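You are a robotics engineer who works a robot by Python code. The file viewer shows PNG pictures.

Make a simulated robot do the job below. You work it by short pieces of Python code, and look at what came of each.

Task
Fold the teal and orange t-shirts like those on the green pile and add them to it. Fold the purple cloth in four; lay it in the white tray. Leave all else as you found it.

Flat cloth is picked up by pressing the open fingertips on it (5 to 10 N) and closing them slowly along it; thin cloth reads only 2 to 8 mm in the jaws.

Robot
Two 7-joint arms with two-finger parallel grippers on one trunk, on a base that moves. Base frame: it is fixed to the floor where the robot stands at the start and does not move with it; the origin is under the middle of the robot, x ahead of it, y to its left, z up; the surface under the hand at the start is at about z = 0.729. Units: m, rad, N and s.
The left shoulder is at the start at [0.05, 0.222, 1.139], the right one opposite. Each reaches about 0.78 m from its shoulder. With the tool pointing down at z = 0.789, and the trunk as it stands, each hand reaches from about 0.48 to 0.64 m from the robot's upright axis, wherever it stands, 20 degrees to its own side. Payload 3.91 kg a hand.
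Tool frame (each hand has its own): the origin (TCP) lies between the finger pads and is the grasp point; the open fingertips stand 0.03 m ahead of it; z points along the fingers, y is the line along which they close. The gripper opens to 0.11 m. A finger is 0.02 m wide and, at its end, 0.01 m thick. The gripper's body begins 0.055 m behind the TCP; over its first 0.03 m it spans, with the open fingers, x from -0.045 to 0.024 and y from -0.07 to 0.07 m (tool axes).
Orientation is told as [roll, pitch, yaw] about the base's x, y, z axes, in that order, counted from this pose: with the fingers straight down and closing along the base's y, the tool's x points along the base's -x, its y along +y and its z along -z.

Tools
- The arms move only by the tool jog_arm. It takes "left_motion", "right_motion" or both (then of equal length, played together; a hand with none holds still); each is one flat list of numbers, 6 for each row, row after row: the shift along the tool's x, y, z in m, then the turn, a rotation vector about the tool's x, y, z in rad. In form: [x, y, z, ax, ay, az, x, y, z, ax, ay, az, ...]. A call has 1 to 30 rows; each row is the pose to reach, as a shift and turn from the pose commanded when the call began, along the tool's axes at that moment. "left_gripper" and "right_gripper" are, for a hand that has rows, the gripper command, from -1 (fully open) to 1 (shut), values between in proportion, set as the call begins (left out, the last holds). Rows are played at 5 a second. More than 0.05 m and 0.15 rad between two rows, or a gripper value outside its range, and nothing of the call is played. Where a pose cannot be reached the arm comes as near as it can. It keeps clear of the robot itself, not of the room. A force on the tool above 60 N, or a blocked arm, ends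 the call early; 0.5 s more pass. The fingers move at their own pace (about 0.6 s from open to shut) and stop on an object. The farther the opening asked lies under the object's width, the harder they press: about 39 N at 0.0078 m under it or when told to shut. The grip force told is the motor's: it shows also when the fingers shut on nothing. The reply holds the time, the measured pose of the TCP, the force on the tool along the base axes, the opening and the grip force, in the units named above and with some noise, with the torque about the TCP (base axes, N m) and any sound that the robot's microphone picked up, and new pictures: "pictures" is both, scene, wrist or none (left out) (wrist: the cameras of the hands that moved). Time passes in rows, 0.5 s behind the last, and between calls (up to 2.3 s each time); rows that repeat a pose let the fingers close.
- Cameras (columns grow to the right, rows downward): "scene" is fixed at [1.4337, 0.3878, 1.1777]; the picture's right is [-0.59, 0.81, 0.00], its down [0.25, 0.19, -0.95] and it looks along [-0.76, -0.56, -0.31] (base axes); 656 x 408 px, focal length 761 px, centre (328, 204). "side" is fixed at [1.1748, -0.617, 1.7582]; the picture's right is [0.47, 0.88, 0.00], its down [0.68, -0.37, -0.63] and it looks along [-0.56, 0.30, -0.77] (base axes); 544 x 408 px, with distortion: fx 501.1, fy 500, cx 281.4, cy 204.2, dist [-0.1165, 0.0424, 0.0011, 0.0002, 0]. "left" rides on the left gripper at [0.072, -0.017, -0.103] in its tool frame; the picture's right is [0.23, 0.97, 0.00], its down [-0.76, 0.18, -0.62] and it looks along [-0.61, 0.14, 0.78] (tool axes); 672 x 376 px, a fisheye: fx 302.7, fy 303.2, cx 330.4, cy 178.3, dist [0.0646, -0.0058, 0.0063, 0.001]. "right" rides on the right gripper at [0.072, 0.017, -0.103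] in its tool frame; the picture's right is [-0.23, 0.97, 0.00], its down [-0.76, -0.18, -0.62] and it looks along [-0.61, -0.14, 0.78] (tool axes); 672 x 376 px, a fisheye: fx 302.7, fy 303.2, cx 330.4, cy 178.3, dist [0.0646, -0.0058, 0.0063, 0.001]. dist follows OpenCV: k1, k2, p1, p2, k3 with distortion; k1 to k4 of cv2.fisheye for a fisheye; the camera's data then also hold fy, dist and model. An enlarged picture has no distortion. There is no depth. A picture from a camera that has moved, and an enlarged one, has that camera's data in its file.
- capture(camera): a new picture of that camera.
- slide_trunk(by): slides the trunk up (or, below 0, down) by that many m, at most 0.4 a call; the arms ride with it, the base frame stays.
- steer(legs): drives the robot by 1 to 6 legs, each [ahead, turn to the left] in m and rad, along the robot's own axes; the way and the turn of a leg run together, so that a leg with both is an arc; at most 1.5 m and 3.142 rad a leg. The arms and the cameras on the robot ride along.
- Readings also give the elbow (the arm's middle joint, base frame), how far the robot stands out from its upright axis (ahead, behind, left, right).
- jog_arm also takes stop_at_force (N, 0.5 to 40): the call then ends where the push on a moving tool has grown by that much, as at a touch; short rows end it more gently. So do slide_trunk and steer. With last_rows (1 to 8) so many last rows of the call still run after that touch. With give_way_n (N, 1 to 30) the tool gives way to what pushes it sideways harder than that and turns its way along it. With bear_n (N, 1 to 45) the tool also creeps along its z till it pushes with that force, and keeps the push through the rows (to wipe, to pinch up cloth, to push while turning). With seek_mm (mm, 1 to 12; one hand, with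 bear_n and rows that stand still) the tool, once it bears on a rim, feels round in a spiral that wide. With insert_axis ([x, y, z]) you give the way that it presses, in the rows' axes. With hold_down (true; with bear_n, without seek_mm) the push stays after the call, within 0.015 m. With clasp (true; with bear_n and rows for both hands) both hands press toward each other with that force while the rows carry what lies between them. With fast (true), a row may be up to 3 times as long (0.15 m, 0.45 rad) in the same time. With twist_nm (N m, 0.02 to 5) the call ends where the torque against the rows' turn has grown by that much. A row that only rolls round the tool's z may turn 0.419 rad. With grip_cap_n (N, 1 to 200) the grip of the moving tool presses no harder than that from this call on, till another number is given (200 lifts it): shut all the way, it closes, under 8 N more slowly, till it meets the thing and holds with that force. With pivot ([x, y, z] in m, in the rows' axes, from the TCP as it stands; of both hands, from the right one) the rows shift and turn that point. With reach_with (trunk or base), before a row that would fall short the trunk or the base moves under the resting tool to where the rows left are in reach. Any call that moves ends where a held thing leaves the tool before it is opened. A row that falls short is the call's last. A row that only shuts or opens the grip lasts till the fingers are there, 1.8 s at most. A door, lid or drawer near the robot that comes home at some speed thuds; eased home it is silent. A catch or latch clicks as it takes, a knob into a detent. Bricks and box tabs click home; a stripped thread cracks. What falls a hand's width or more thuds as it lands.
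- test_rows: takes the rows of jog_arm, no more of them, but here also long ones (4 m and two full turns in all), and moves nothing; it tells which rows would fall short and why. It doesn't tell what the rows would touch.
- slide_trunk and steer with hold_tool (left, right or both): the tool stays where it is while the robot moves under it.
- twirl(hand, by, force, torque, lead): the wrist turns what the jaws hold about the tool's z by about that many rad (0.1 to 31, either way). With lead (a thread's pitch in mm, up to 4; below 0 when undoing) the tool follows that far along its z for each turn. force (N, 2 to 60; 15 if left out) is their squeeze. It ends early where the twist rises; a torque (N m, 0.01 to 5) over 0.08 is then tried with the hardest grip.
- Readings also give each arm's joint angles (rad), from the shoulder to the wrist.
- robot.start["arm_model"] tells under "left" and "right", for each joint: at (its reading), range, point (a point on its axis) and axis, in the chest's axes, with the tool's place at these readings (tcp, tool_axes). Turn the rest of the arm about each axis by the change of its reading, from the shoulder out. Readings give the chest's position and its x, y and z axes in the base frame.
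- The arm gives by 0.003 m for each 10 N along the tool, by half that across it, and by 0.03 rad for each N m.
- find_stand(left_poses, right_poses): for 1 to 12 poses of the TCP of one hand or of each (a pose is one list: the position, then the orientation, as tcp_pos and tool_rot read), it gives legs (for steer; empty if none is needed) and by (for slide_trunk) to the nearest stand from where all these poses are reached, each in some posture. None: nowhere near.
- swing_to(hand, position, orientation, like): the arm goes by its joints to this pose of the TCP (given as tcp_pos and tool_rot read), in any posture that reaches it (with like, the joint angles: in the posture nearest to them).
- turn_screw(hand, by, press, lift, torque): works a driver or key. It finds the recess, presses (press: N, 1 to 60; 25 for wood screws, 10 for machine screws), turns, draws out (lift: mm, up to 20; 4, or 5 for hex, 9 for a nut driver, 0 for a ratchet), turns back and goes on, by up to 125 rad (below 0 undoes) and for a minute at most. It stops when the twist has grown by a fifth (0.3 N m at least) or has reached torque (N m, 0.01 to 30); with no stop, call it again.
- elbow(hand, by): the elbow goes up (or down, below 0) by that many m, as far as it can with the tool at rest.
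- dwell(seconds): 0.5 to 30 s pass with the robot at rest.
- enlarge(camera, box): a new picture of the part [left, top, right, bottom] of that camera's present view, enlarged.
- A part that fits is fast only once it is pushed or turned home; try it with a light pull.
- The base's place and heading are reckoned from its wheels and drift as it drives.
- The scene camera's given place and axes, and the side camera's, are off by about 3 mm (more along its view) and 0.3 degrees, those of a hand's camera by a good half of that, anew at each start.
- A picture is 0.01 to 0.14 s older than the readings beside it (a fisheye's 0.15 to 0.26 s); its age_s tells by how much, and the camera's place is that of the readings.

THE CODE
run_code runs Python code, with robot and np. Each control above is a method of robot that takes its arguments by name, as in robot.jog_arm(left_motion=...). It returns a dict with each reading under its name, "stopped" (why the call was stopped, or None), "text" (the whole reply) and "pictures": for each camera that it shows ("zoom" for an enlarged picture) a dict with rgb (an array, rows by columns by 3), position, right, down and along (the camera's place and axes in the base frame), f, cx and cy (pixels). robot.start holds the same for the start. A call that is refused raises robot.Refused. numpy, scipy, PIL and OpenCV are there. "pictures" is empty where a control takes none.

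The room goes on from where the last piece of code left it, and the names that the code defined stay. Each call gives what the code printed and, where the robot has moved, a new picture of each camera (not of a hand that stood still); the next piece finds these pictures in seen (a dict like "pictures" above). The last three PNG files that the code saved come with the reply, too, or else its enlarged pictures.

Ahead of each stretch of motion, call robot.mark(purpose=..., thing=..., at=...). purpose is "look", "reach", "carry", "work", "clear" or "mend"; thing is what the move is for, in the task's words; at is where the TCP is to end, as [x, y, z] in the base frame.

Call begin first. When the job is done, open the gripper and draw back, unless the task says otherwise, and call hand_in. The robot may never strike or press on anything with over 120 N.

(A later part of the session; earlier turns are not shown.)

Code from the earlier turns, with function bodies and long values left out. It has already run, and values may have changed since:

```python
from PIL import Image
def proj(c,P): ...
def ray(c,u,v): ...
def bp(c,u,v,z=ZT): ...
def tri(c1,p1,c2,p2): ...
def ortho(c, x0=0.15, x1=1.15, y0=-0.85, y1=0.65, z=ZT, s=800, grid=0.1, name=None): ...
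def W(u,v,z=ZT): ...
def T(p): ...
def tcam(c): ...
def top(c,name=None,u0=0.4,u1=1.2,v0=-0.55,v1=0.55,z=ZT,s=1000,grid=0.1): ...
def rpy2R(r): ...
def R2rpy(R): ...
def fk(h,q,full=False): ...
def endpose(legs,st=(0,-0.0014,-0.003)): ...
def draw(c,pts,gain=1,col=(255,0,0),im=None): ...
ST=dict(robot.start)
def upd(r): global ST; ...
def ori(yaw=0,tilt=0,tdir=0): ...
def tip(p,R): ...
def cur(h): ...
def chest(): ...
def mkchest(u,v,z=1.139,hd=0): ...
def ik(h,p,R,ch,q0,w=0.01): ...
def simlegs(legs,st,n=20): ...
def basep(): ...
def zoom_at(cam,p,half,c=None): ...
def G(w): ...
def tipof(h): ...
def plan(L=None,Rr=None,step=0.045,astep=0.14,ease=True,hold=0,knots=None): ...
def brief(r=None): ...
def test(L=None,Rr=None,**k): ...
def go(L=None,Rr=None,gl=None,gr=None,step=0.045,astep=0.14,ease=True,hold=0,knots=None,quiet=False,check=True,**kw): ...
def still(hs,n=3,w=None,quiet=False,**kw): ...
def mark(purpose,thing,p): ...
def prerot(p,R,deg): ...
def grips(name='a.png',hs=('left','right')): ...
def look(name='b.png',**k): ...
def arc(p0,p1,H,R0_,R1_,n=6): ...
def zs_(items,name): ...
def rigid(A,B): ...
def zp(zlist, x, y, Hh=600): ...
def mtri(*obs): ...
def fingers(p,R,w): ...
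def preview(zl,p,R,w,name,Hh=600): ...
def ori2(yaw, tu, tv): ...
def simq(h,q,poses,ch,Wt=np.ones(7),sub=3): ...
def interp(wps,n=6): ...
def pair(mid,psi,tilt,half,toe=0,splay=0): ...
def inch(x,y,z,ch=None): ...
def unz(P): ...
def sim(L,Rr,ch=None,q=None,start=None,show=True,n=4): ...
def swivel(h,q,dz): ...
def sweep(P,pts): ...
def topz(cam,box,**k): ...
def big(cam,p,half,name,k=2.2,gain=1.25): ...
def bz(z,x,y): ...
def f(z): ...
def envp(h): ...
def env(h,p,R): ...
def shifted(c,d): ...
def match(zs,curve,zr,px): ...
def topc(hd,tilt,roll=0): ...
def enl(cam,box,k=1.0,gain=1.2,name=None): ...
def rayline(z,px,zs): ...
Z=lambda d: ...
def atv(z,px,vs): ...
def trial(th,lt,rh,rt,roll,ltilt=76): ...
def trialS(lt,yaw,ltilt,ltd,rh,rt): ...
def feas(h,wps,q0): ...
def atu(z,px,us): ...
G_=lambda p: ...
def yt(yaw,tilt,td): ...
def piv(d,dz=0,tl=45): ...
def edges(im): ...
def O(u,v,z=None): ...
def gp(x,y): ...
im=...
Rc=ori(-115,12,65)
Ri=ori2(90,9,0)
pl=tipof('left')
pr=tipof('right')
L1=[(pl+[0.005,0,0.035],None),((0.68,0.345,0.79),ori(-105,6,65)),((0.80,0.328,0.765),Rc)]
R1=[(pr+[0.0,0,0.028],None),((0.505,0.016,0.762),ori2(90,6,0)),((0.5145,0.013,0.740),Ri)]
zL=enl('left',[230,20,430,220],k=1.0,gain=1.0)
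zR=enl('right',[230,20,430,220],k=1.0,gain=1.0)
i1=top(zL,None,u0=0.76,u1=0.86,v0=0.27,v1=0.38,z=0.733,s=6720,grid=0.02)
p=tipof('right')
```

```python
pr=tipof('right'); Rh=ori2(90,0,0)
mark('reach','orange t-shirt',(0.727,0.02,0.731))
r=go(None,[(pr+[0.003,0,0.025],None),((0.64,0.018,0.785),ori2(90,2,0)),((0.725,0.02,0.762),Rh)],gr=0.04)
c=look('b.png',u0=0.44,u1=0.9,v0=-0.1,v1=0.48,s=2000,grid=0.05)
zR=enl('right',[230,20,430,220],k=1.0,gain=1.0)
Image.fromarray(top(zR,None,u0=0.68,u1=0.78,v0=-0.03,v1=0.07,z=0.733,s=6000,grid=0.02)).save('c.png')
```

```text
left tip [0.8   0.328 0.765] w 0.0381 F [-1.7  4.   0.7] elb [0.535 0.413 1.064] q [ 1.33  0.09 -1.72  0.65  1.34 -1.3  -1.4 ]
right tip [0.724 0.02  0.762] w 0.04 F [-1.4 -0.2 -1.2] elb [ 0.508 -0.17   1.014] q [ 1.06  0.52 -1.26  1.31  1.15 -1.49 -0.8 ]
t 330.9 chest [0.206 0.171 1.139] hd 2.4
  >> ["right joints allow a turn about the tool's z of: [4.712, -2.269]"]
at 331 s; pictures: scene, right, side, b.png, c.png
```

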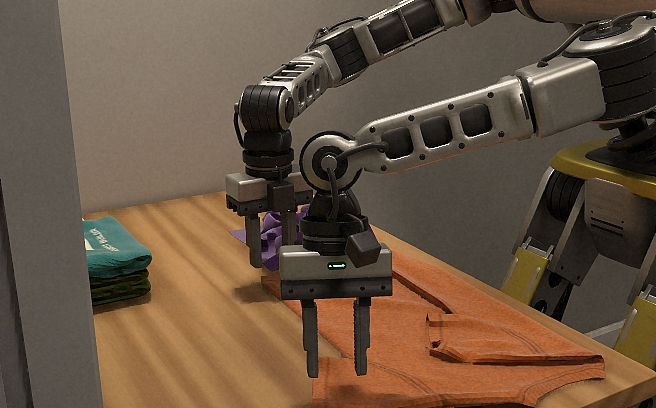

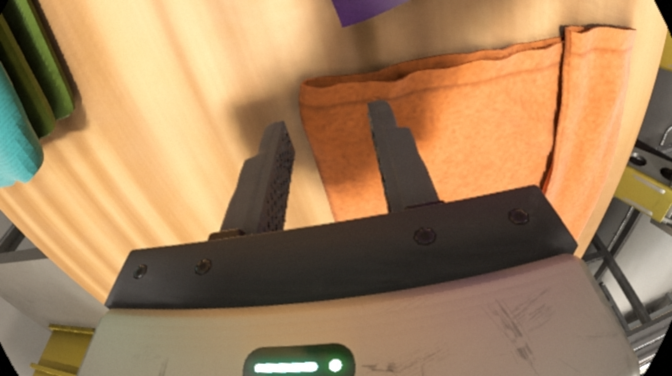

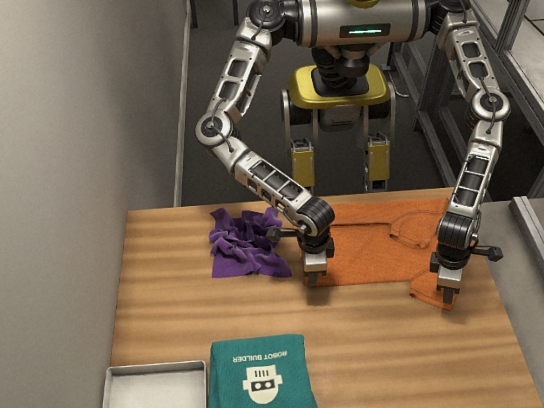

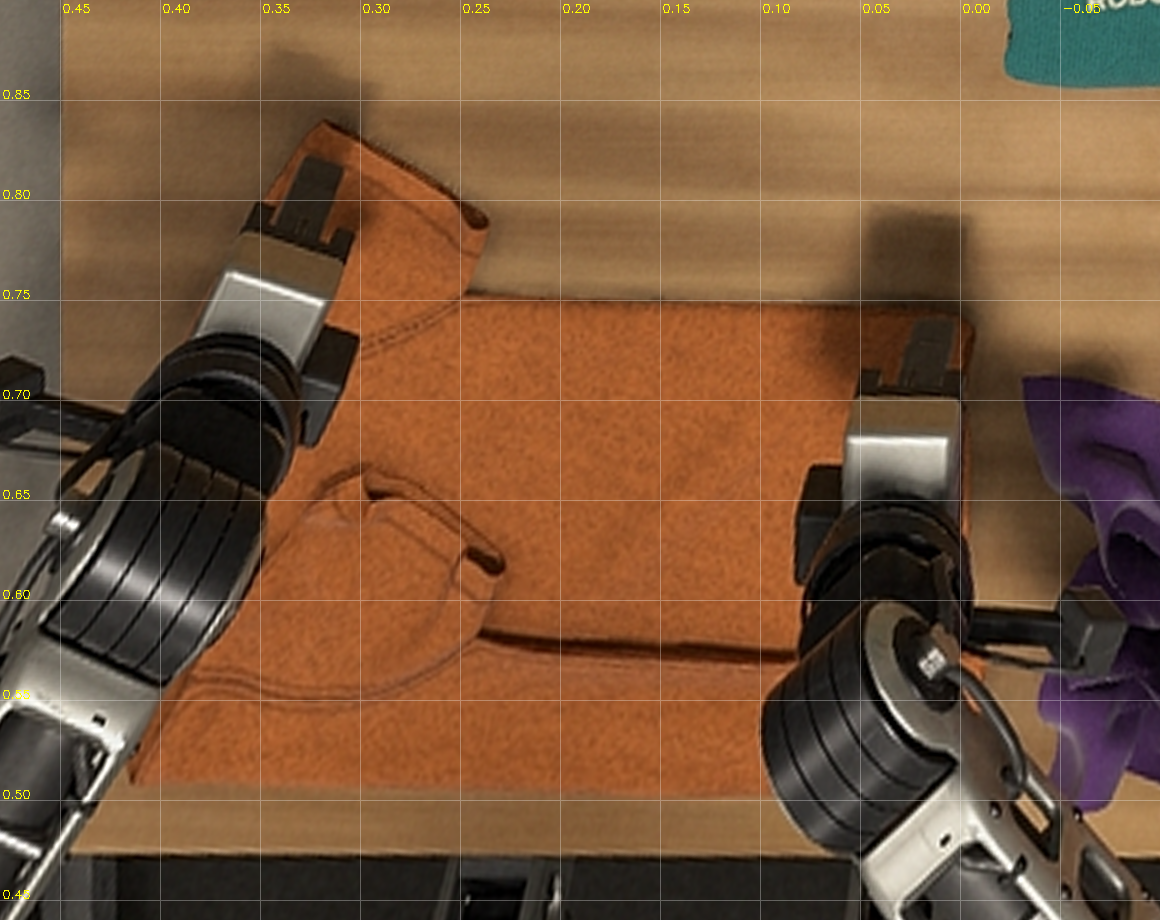

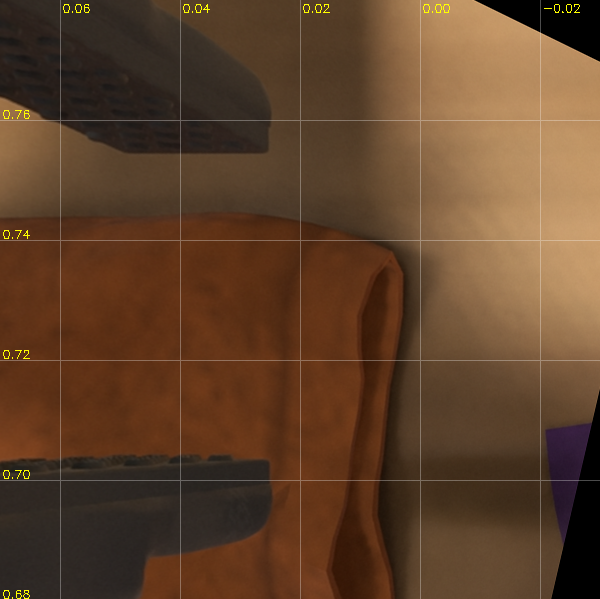

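```python
r=go([((0.802,0.328,0.737),Rc)],[((0.721,0.021,0.735),Rh)],gr=0.038,step=0.02,quiet=True)
r=still(['left','right'],n=4,bear_n=8,quiet=True); print(tipof('left'),tipof('right'),T(ST['left_ft_force']),T(ST['right_ft_force']))
pl=tipof('left'); pr=tipof('right')
r=go([(pl+[-0.0145,0.0068,0.0005],None)],[(pr+[-0.016,0,0.0005],None)],gl=0,gr=0,step=0.0055,ease=False,hold=2,bear_n=8,grip_cap_n=35)
grips('c.png')
c=look('b.png',u0=0.44,u1=0.9,v0=-0.1,v1=0.48,s=2000,grid=0.05)
```

```text
[0.803 0.329 0.733] [0.721 0.021 0.732] [-2.048  1.528  9.   ] [-1.798 -1.403  9.2  ]
left tip [0.789 0.336 0.733] w 0.0034 F [-0.5 -0.7  5.8] elb [0.529 0.42  1.047] q [ 1.27  0.11 -1.72  0.67  1.3  -1.26 -1.38]
right tip [0.707 0.022 0.732] w 0.0034 F [ 1.1 -0.5  9.1] elb [ 0.497 -0.173  0.998] q [ 1.    0.53 -1.28  1.34  1.09 -1.43 -0.75]
t 334.4 chest [0.205 0.171 1.139] hd 2.4
  >> ["left joints allow a turn about the tool's z of: [1.571, -4.363]", "right joints allow a turn about the tool's z of: [4.712, -2.269]"]
at 334 s; pictures: scene, right, left, side, c.png, b.png
```

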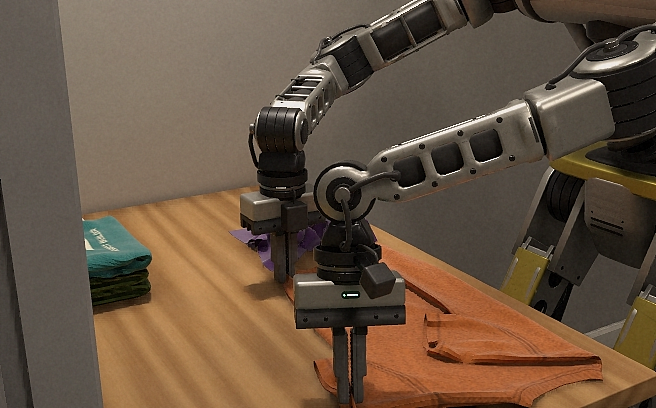

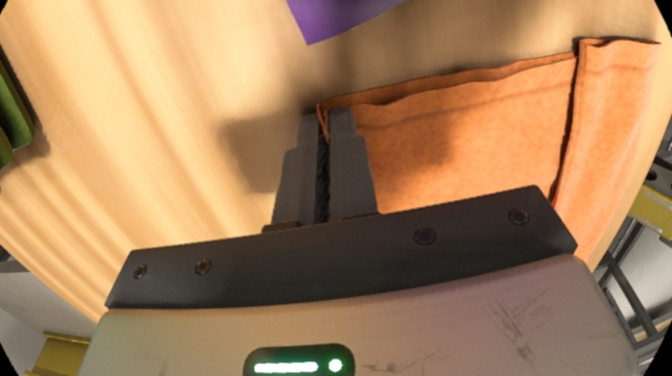

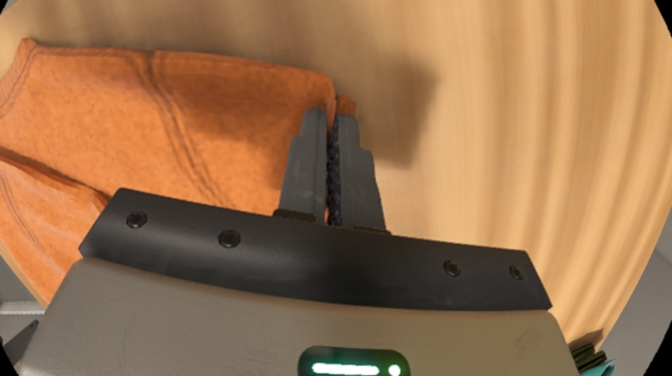

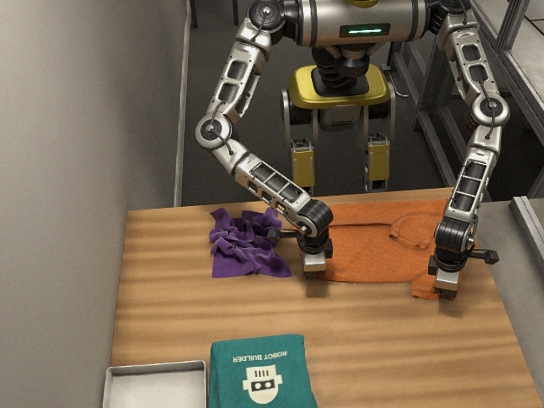

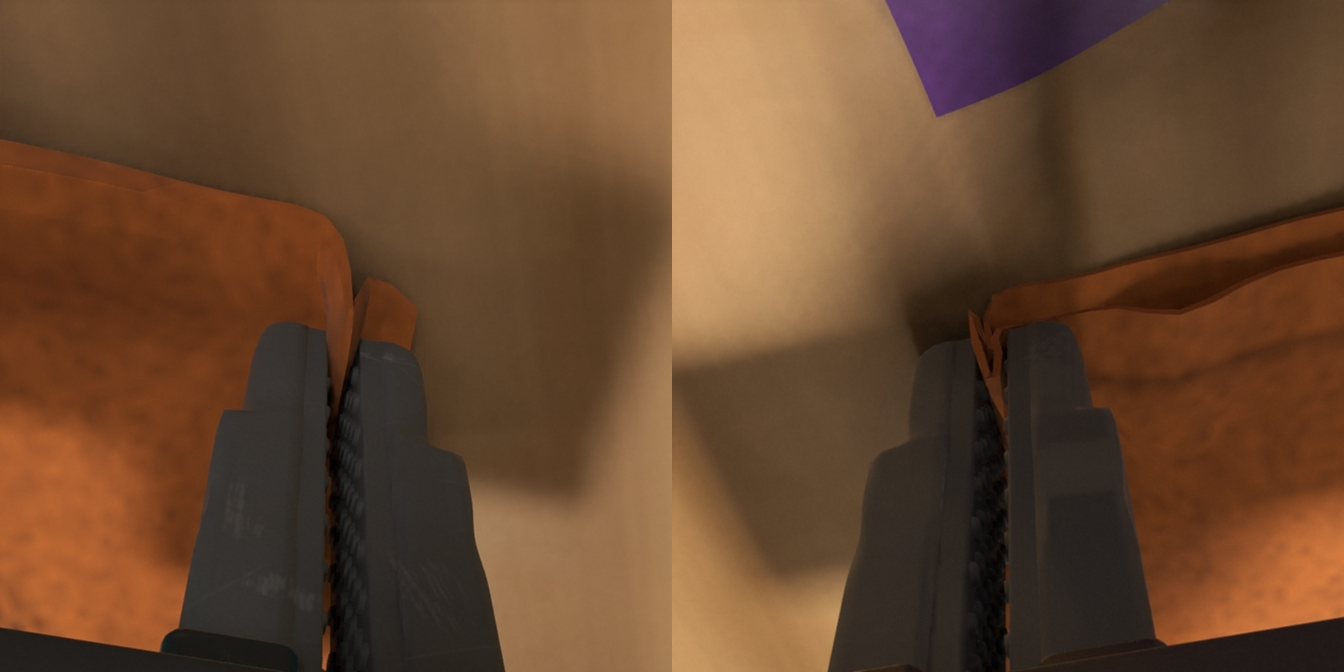

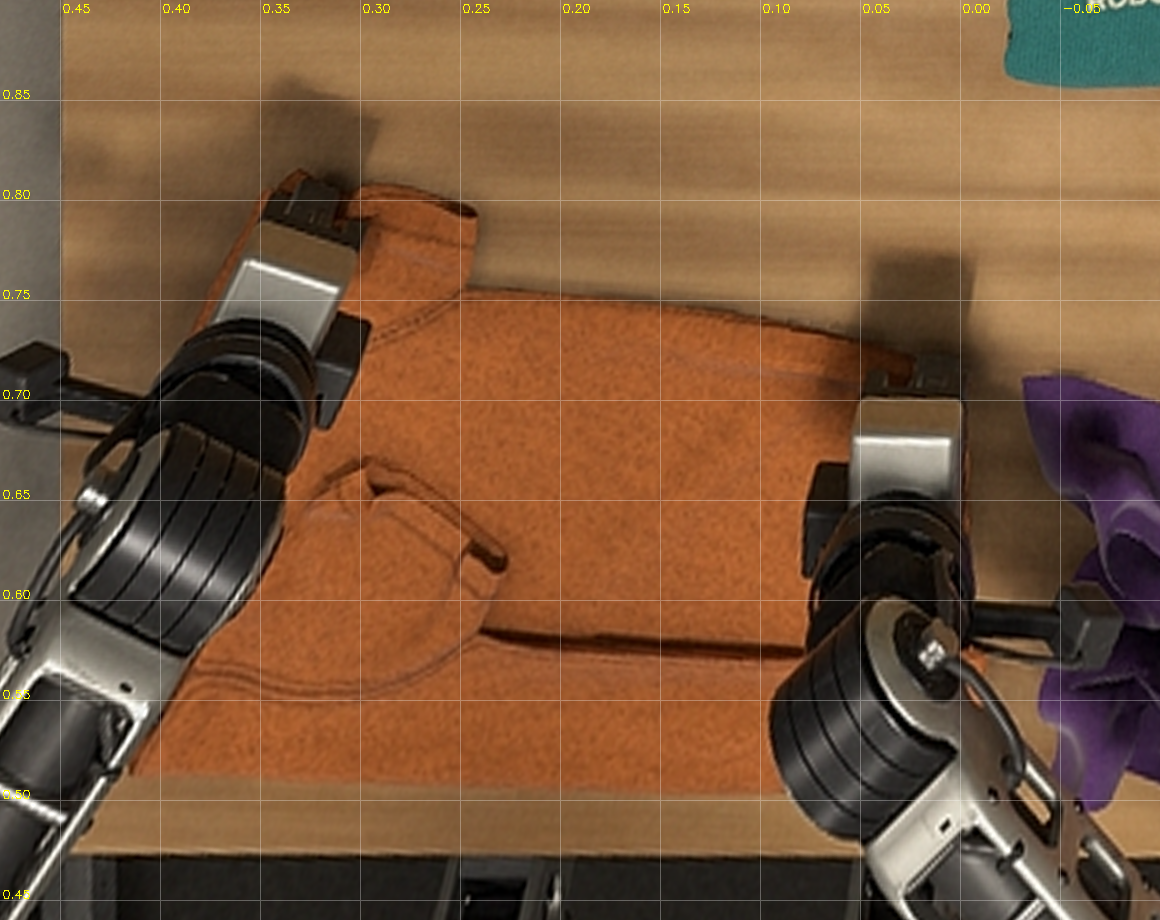

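```python
pl=tipof('left'); pr=tipof('right')
L1=arc(pl,(0.581,0.340,0.748),0.088,cur('left')[1],ori(-68,36,20),n=6)
R1=arc(pr,(0.651,0.023,0.742),0.026,cur('right')[1],ori2(90,38,0),n=6)
sim(L1,R1,n=3); print(env('left',*L1[-1])[:,2].min(),env('right',*R1[-1])[:,2].min())
mark('work','orange t-shirt',L1[-1][0])
r=go(L1,R1,step=0.034,astep=0.1,hold=1)
c=look('b.png',u0=0.44,u1=0.9,v0=-0.1,v1=0.48,s=2000,grid=0.05)
zS=enl('scene',[280,200,640,408],k=1.8,gain=1.4,name='a.png')
```

```text
left elbow v 0.444..0.580 zmin 1.017 err 0.0000 0.000 end q [ 1.08  0.65 -1.91  2.14  0.31 -1.56  0.51] elb [0.455 0.57  1.017]
right elbow v -0.243..-0.180 zmin 0.976 err 0.0000 0.000 end q [ 0.73  0.81 -1.43  2.03  0.17 -1.26 -0.12] elb [ 0.422 -0.243  0.976]
0.7751542194366166 0.7658846107837753
left tip [0.58  0.34  0.744] w 0.0034 F [0.8 0.7 1.5] elb [0.454 0.569 1.015] q [ 1.07  0.65 -1.91  2.13  0.3  -1.56  0.51]
right tip [0.65  0.023 0.74 ] w 0.0031 F [-2.6 -1.9  5.5] elb [ 0.42  -0.243  0.974] q [ 0.71  0.8  -1.42  2.03  0.16 -1.26 -0.13]
t 337.3 chest [0.206 0.171 1.139] hd 2.4
  >> ["left joints allow a turn about the tool's z of: [4.014, -3.665]", "right joints allow a turn about the tool's z of: [4.189, -3.665]"]
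at 337 s; pictures: scene, right, left, side, b.png, a.png
```

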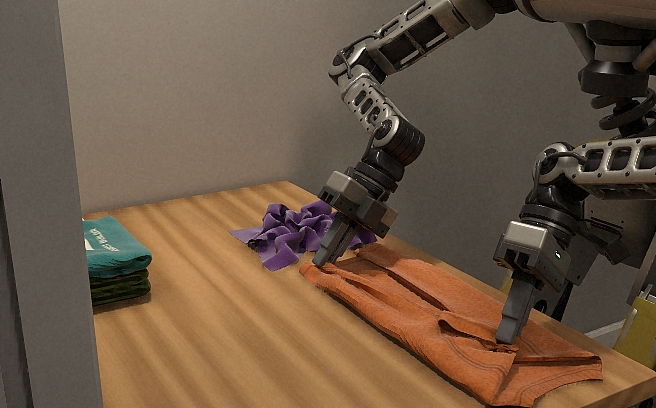

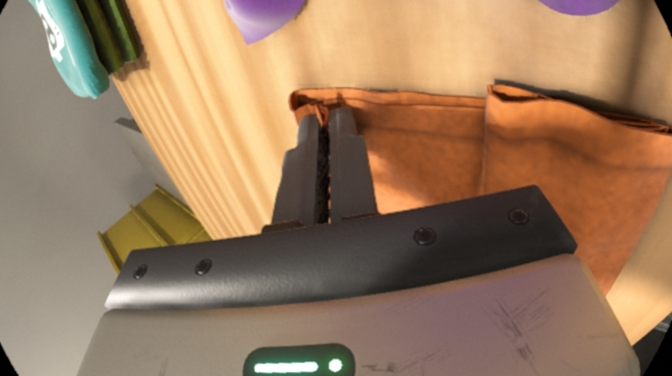

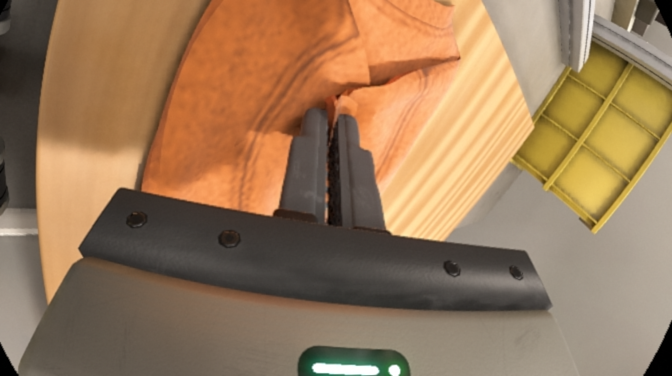

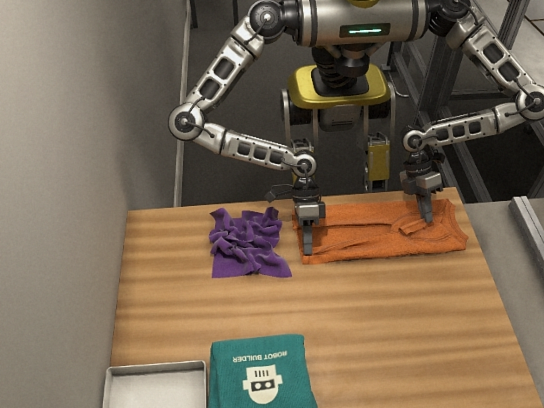

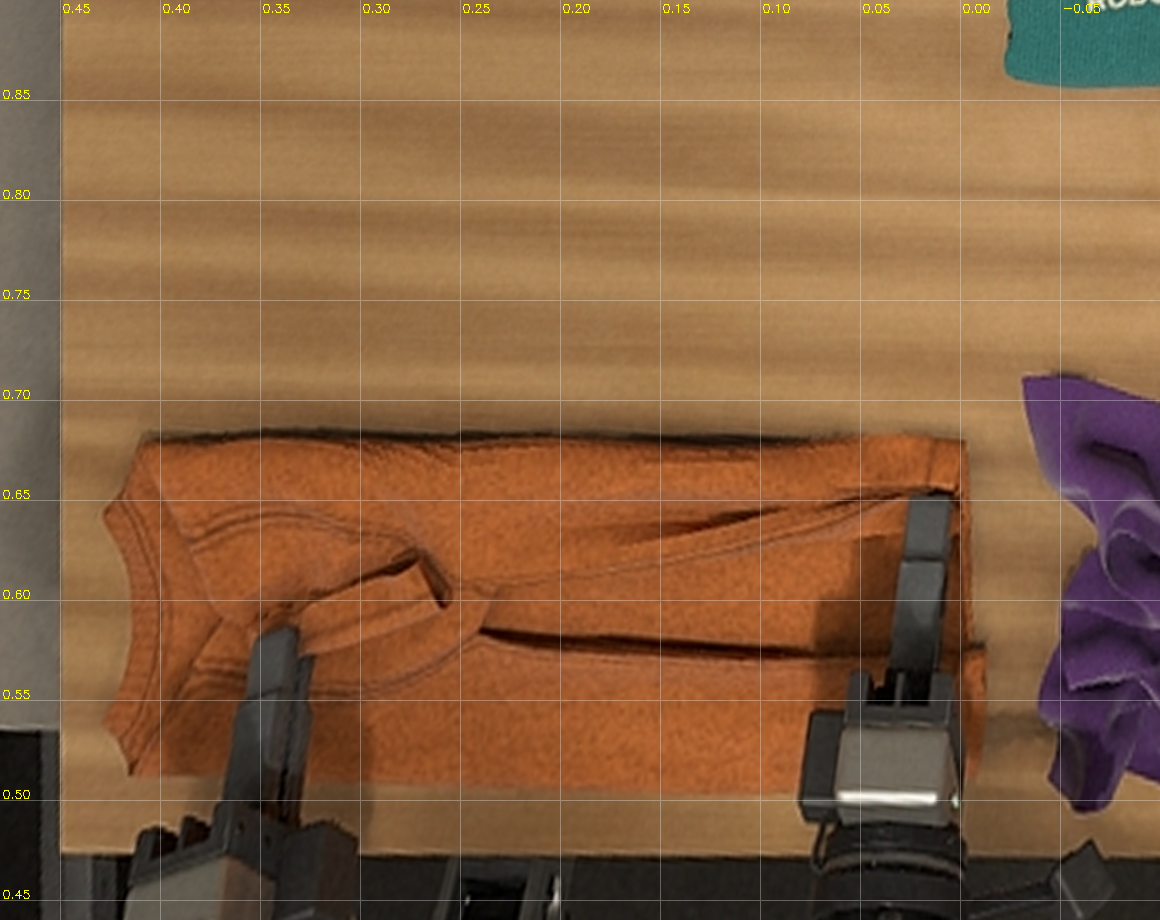

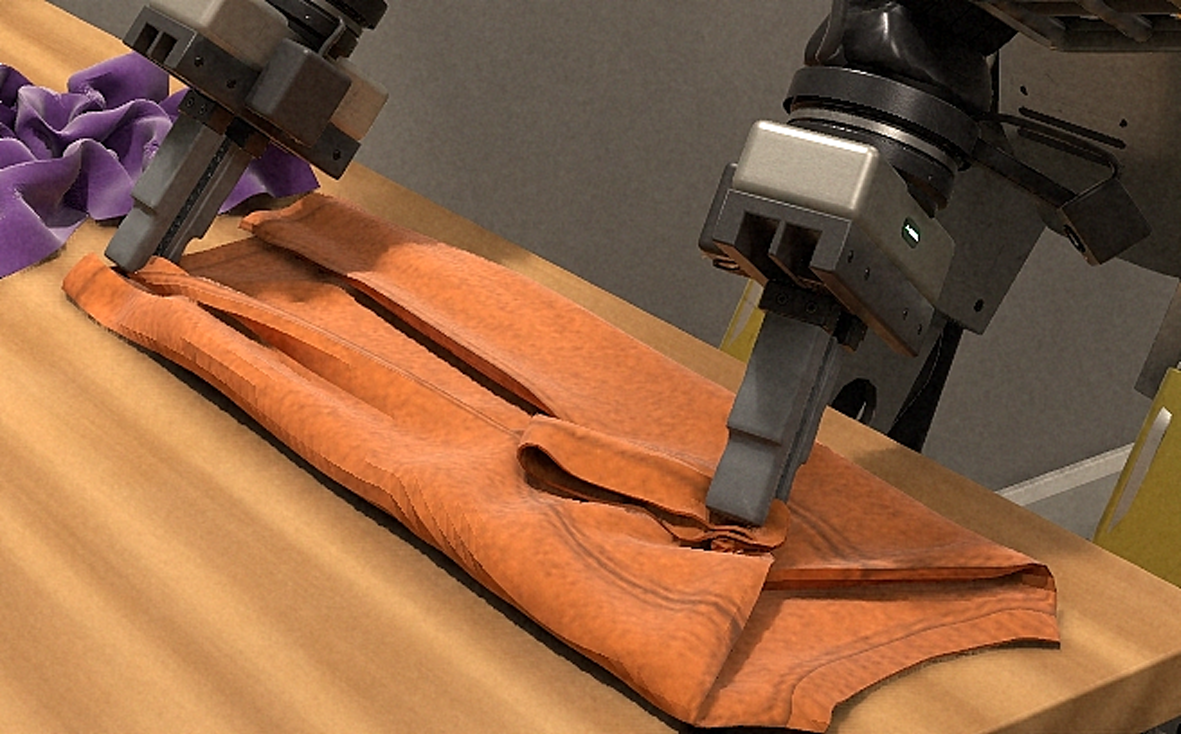

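```python
pl=tipof('left'); pr=tipof('right')
L1=[(pl+[-0.002,0,0.005],None),(pl+[-0.018,-0.003,0.018],None),(pl+[-0.015,-0.005,0.045],ori(-68,18,20)),((0.625,0.325,0.79),ori(-68,0,20))]
R1=[(pr+[-0.002,0,0.006],None),(pr+[-0.02,0,0.018],None),(pr+[-0.018,0,0.042],ori2(90,20,0)),((0.66,0.021,0.785),ori2(90,0,0))]
mark('clear','orange t-shirt',L1[-1][0])
r=go(L1,R1,gl=0.022,gr=0.022,knots=[0,1,2,3.5,6],step=0.025)
c=look('b.png',u0=0.44,u1=0.9,v0=-0.1,v1=0.48,s=2000,grid=0.05)
zS=enl('scene',[280,200,640,408],k=1.8,gain=1.4,name='a.png')
grips('c.png')
```

```text
left tip [0.625 0.325 0.791] w 0.0223 F [-1.5  1.9 -0.2] elb [0.478 0.568 1.061] q [ 1.26  0.64 -1.59  1.75  1.29 -1.41 -0.1 ]
right tip [0.659 0.021 0.783] w 0.0223 F [-1.  -1.1 -1.8] elb [ 0.485 -0.207  1.013] q [ 1.01  0.66 -1.25  1.66  1.14 -1.57 -0.6 ]
t 339.5 chest [0.206 0.171 1.139] hd 2.4
  >> ["left joints allow a turn about the tool's z of: [2.967, -3.142]", "right joints allow a turn about the tool's z of: [4.014, -2.443]"]
at 340 s; pictures: scene, right, left, side, b.png, a.png, c.png
```

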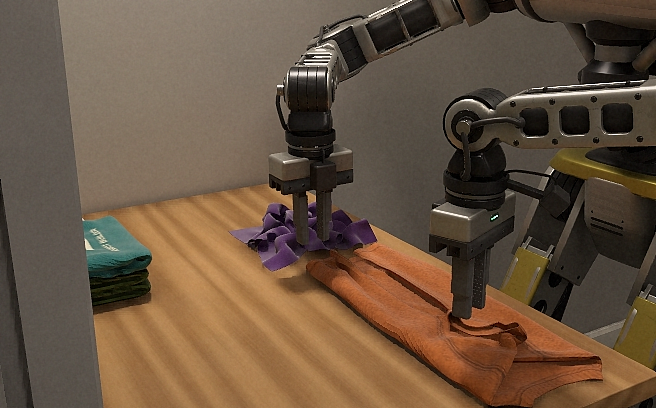

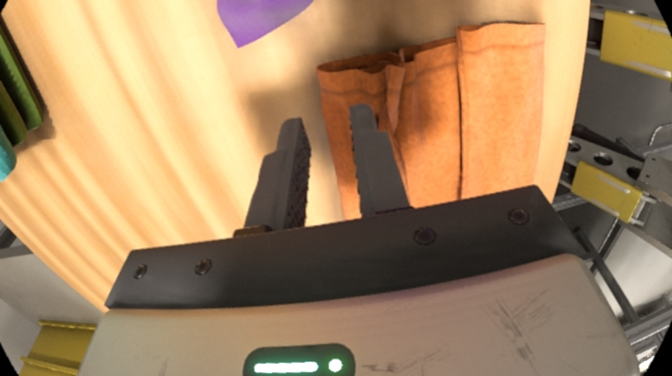

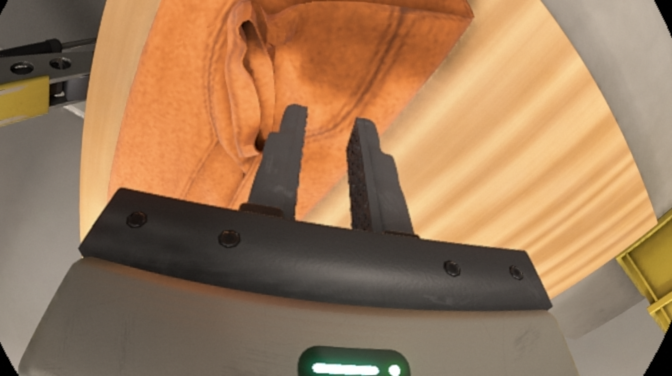

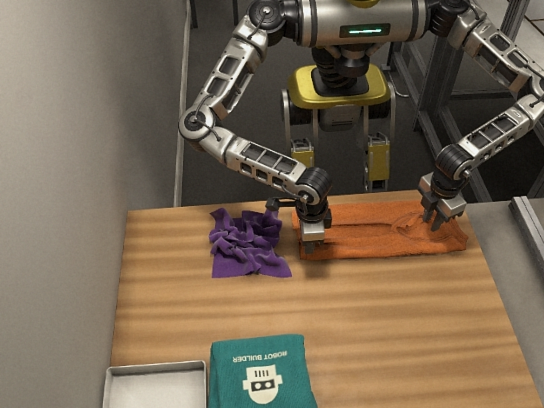

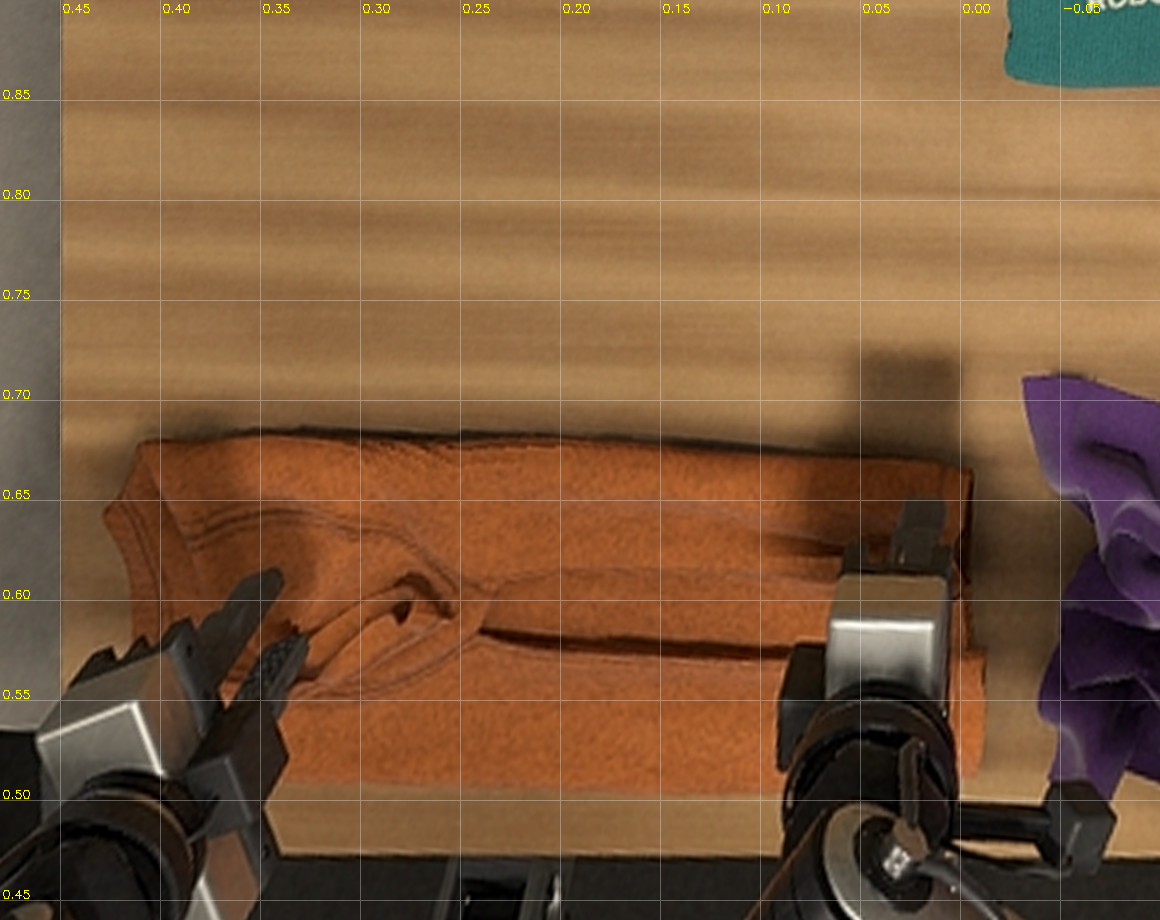

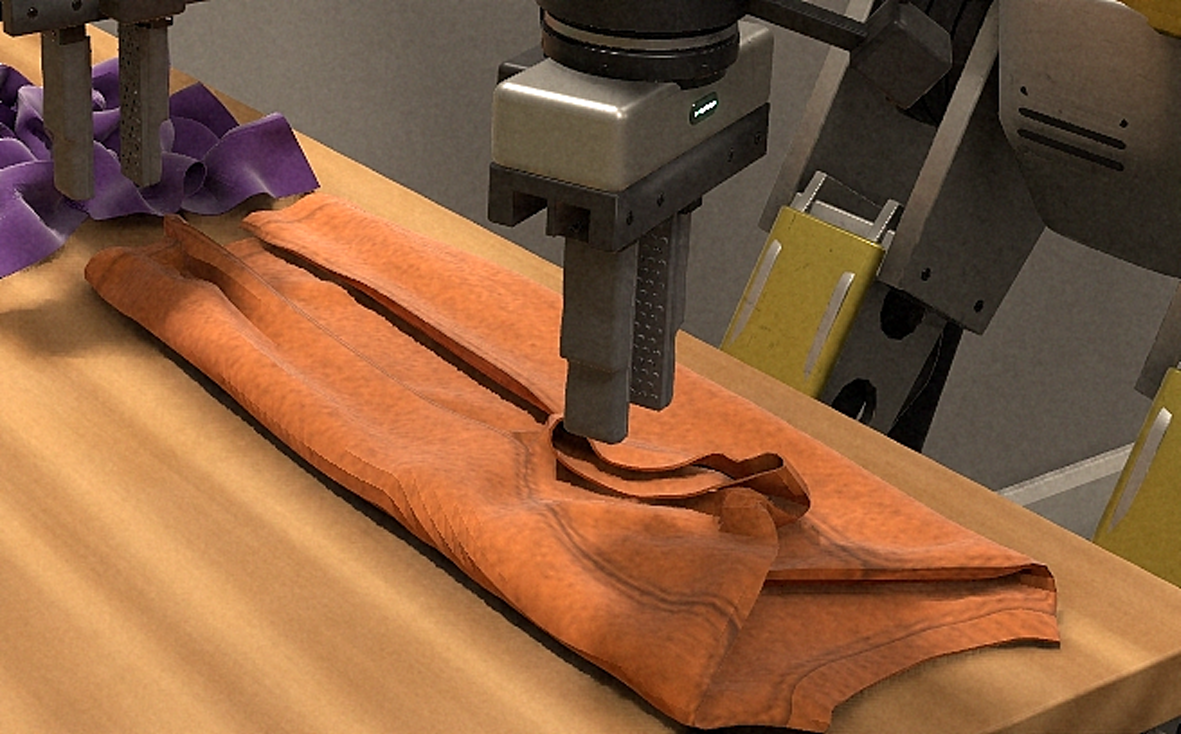

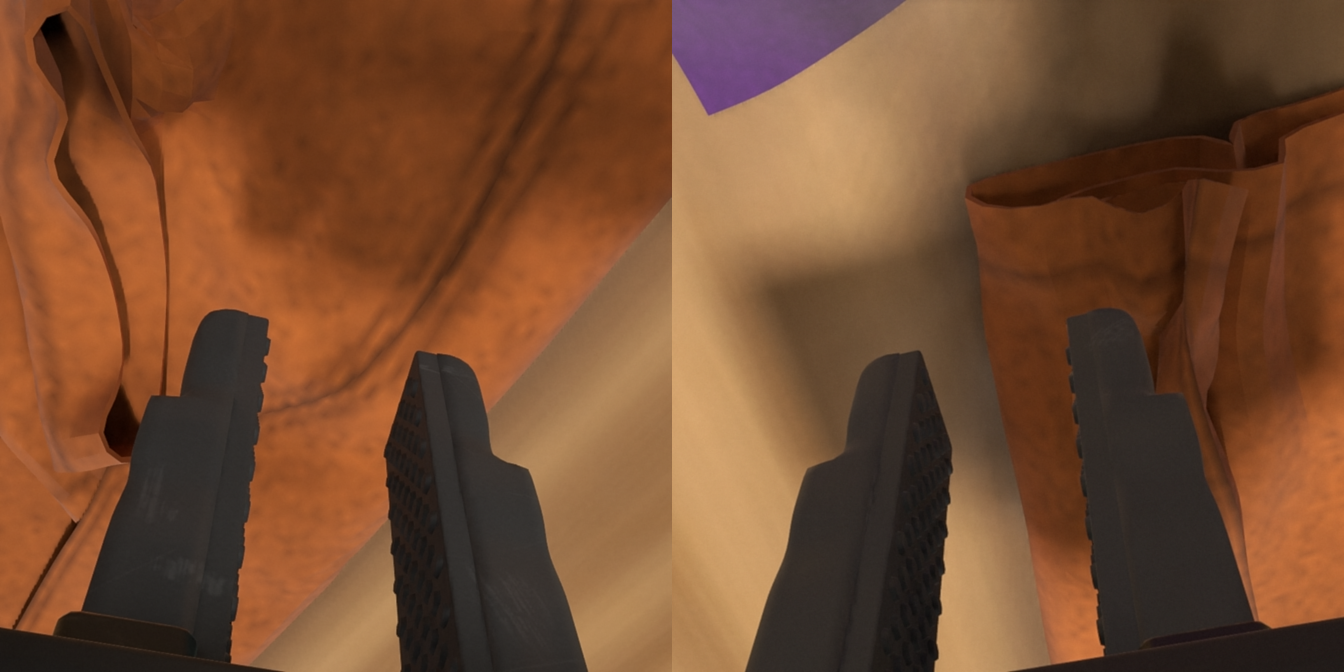

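```python
RiL=ori(-68,8,202); RiR=ori2(90,-8,0)
mark('work','orange t-shirt',(0.59,0.325,0.74))
r=go([((0.620,0.334,0.765),RiL),((0.619,0.335,0.745),RiL)],[((0.652,0.021,0.76),RiR),((0.651,0.020,0.740),RiR)],gl=0,gr=0,step=0.018,quiet=True)
r=still(['left','right'],n=5,bear_n=7,quiet=True); print(tipof('left'),tipof('right'),T(ST['left_ft_force']),T(ST['right_ft_force']))
pl=tipof('left'); pr=tipof('right')
r=go([(pl+[-0.032,-0.013,0.0022],ori(-68,5.5,202))],[(pr+[-0.031,0,0.0017],ori2(90,-5,0))],gl=0.072,gr=0.064,step=0.018,ease=False,hold=1,bear_n=7)
c=look('b.png',u0=0.44,u1=0.9,v0=-0.1,v1=0.48,s=2000,grid=0.05)
zS=enl('scene',[280,200,640,408],k=1.8,gain=1.4,name='a.png')
grips('c.png')
```

```text
[0.618 0.336 0.737] [0.651 0.02  0.733] [-0.748  1.53   0.9  ] [ 0.416 -0.476  6.4  ]
left tip [0.586 0.322 0.74 ] w 0.0719 F [-0.2  0.8  1.2] elb [0.464 0.57  1.034] q [ 1.14  0.65 -1.61  1.75  1.26 -1.34 -0.1 ]
right tip [0.621 0.02  0.733] w 0.0635 F [ 1.5 -0.2  1.6] elb [ 0.468 -0.211  0.991] q [ 0.9   0.67 -1.29  1.67  1.12 -1.51 -0.58]
t 343.2 chest [0.206 0.171 1.139] hd 2.4
  >> ["left joints allow a turn about the tool's z of: [2.967, -3.665]", "right joints allow a turn about the tool's z of: [4.014, -2.443]"]
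at 343 s; pictures: scene, right, left, side, b.png, a.png, c.png
```

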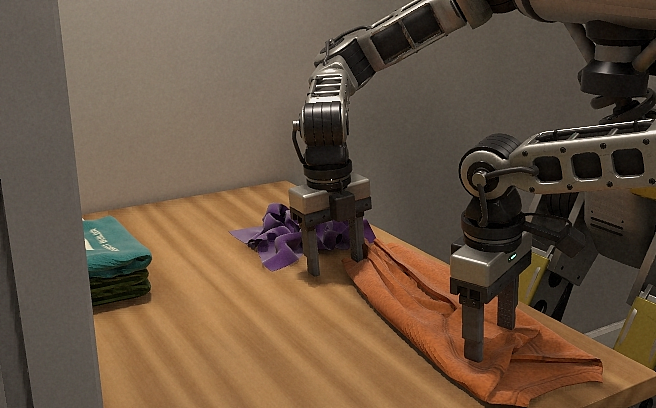

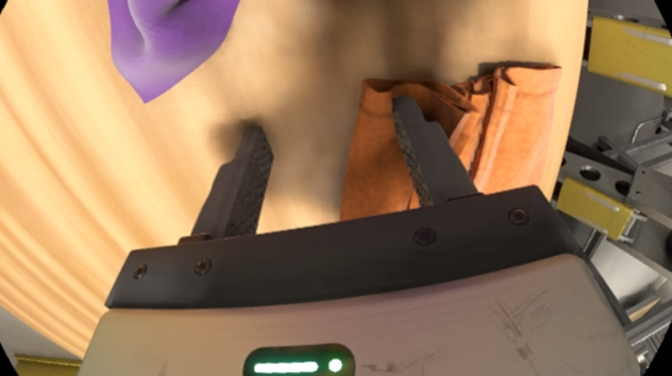

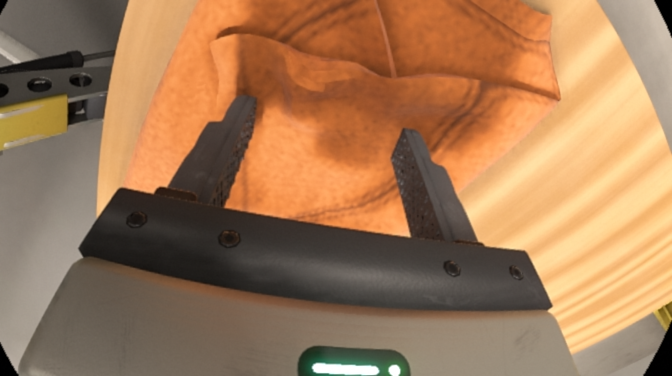

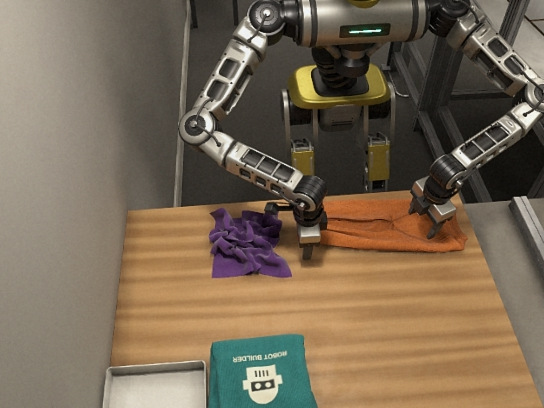

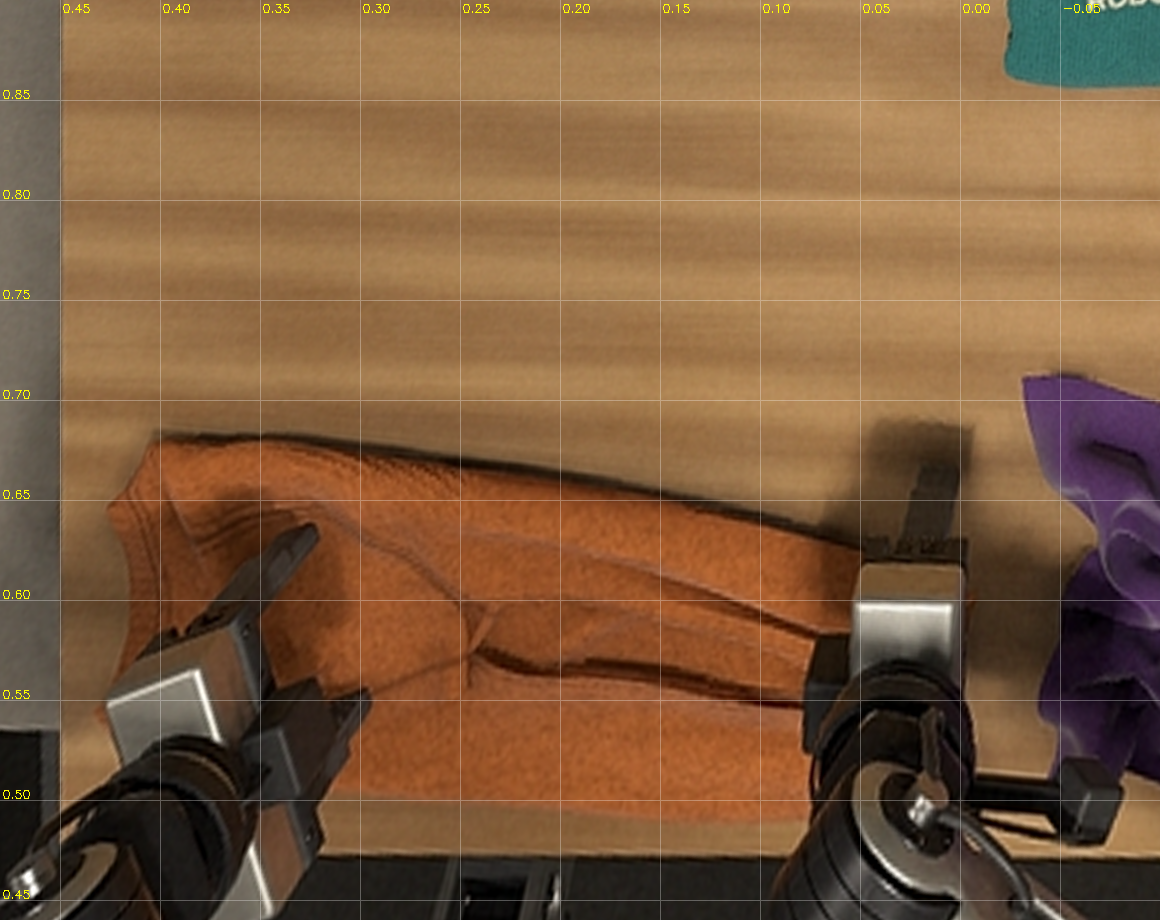

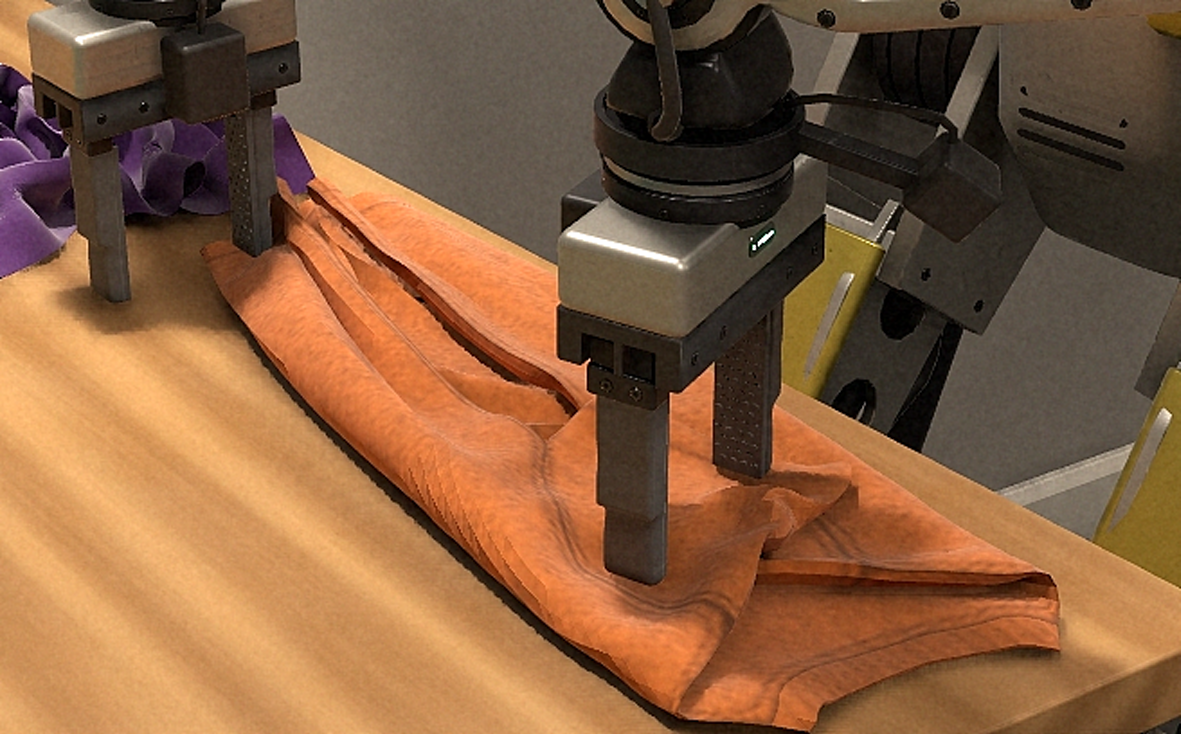

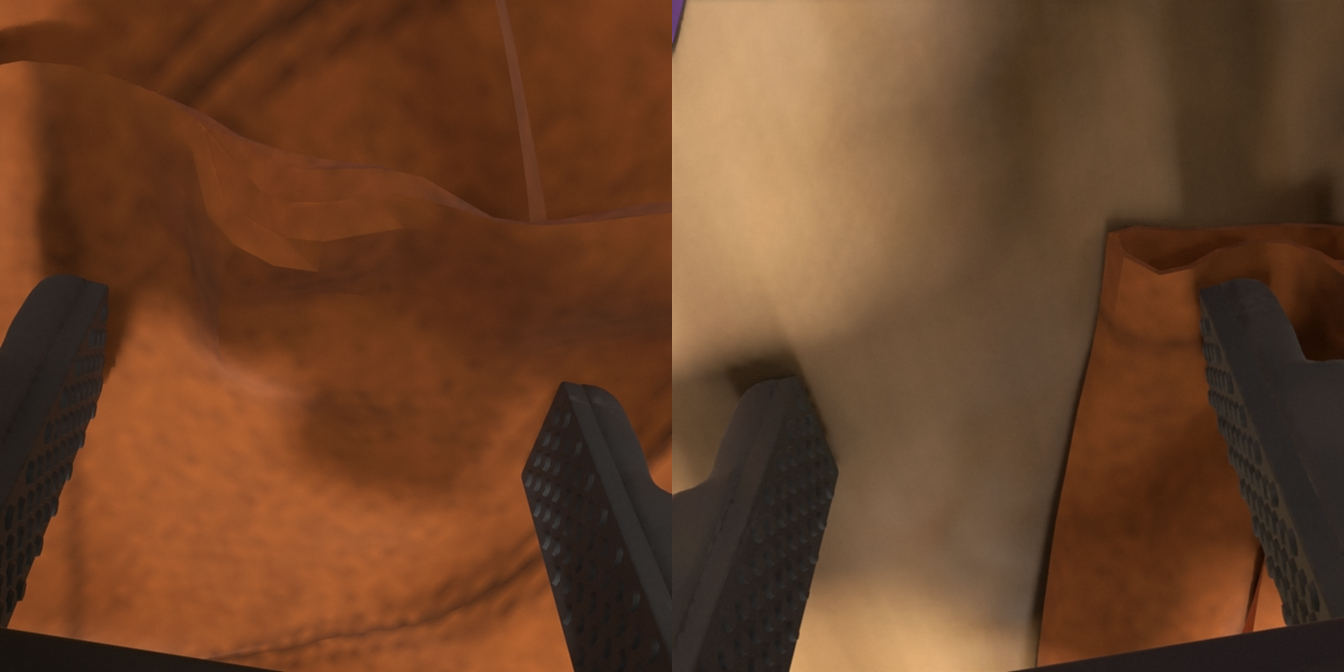

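```python
mark('mend','orange t-shirt',(0.69,0.02,0.735))
pr=tipof('right')
r=go(None,[(pr+[0,0,0.002],ori2(90,2.5,0))],step=0.01,astep=0.07,ease=False,hold=2,bear_n=7,quiet=True); print(tipof('right'),T(ST['right_ft_force']))
pr=tipof('right')
r=go(None,[(pr+[0.07,0,0],None)],step=0.018,bear_n=6)
c=look('b.png',u0=0.44,u1=0.9,v0=-0.1,v1=0.48,s=2000,grid=0.05)
zS=enl('scene',[280,200,640,408],k=1.8,gain=1.4,name='a.png')
zR=enl('right',[340,20,620,200],k=1.5,gain=1.0,name='c.png')
```

```text
[0.62  0.02  0.735] [ 0.493 -0.661  9.6  ]
left tip [0.587 0.323 0.74 ] w 0.0719 F [-0.6  0.7  1.5] elb [0.464 0.57  1.034] q [ 1.14  0.65 -1.61  1.75  1.26 -1.34 -0.1 ]
right tip [0.688 0.02  0.735] w 0.0635 F [-1.9 -0.9  2.8] elb [ 0.487 -0.188  0.995] q [ 0.96  0.58 -1.27  1.47  1.06 -1.45 -0.7 ]
t 345.7 chest [0.206 0.171 1.139] hd 2.4
  >> ["right joints allow a turn about the tool's z of: [4.538, -2.443]"]
at 346 s; pictures: scene, right, side, b.png, a.png, c.png
```

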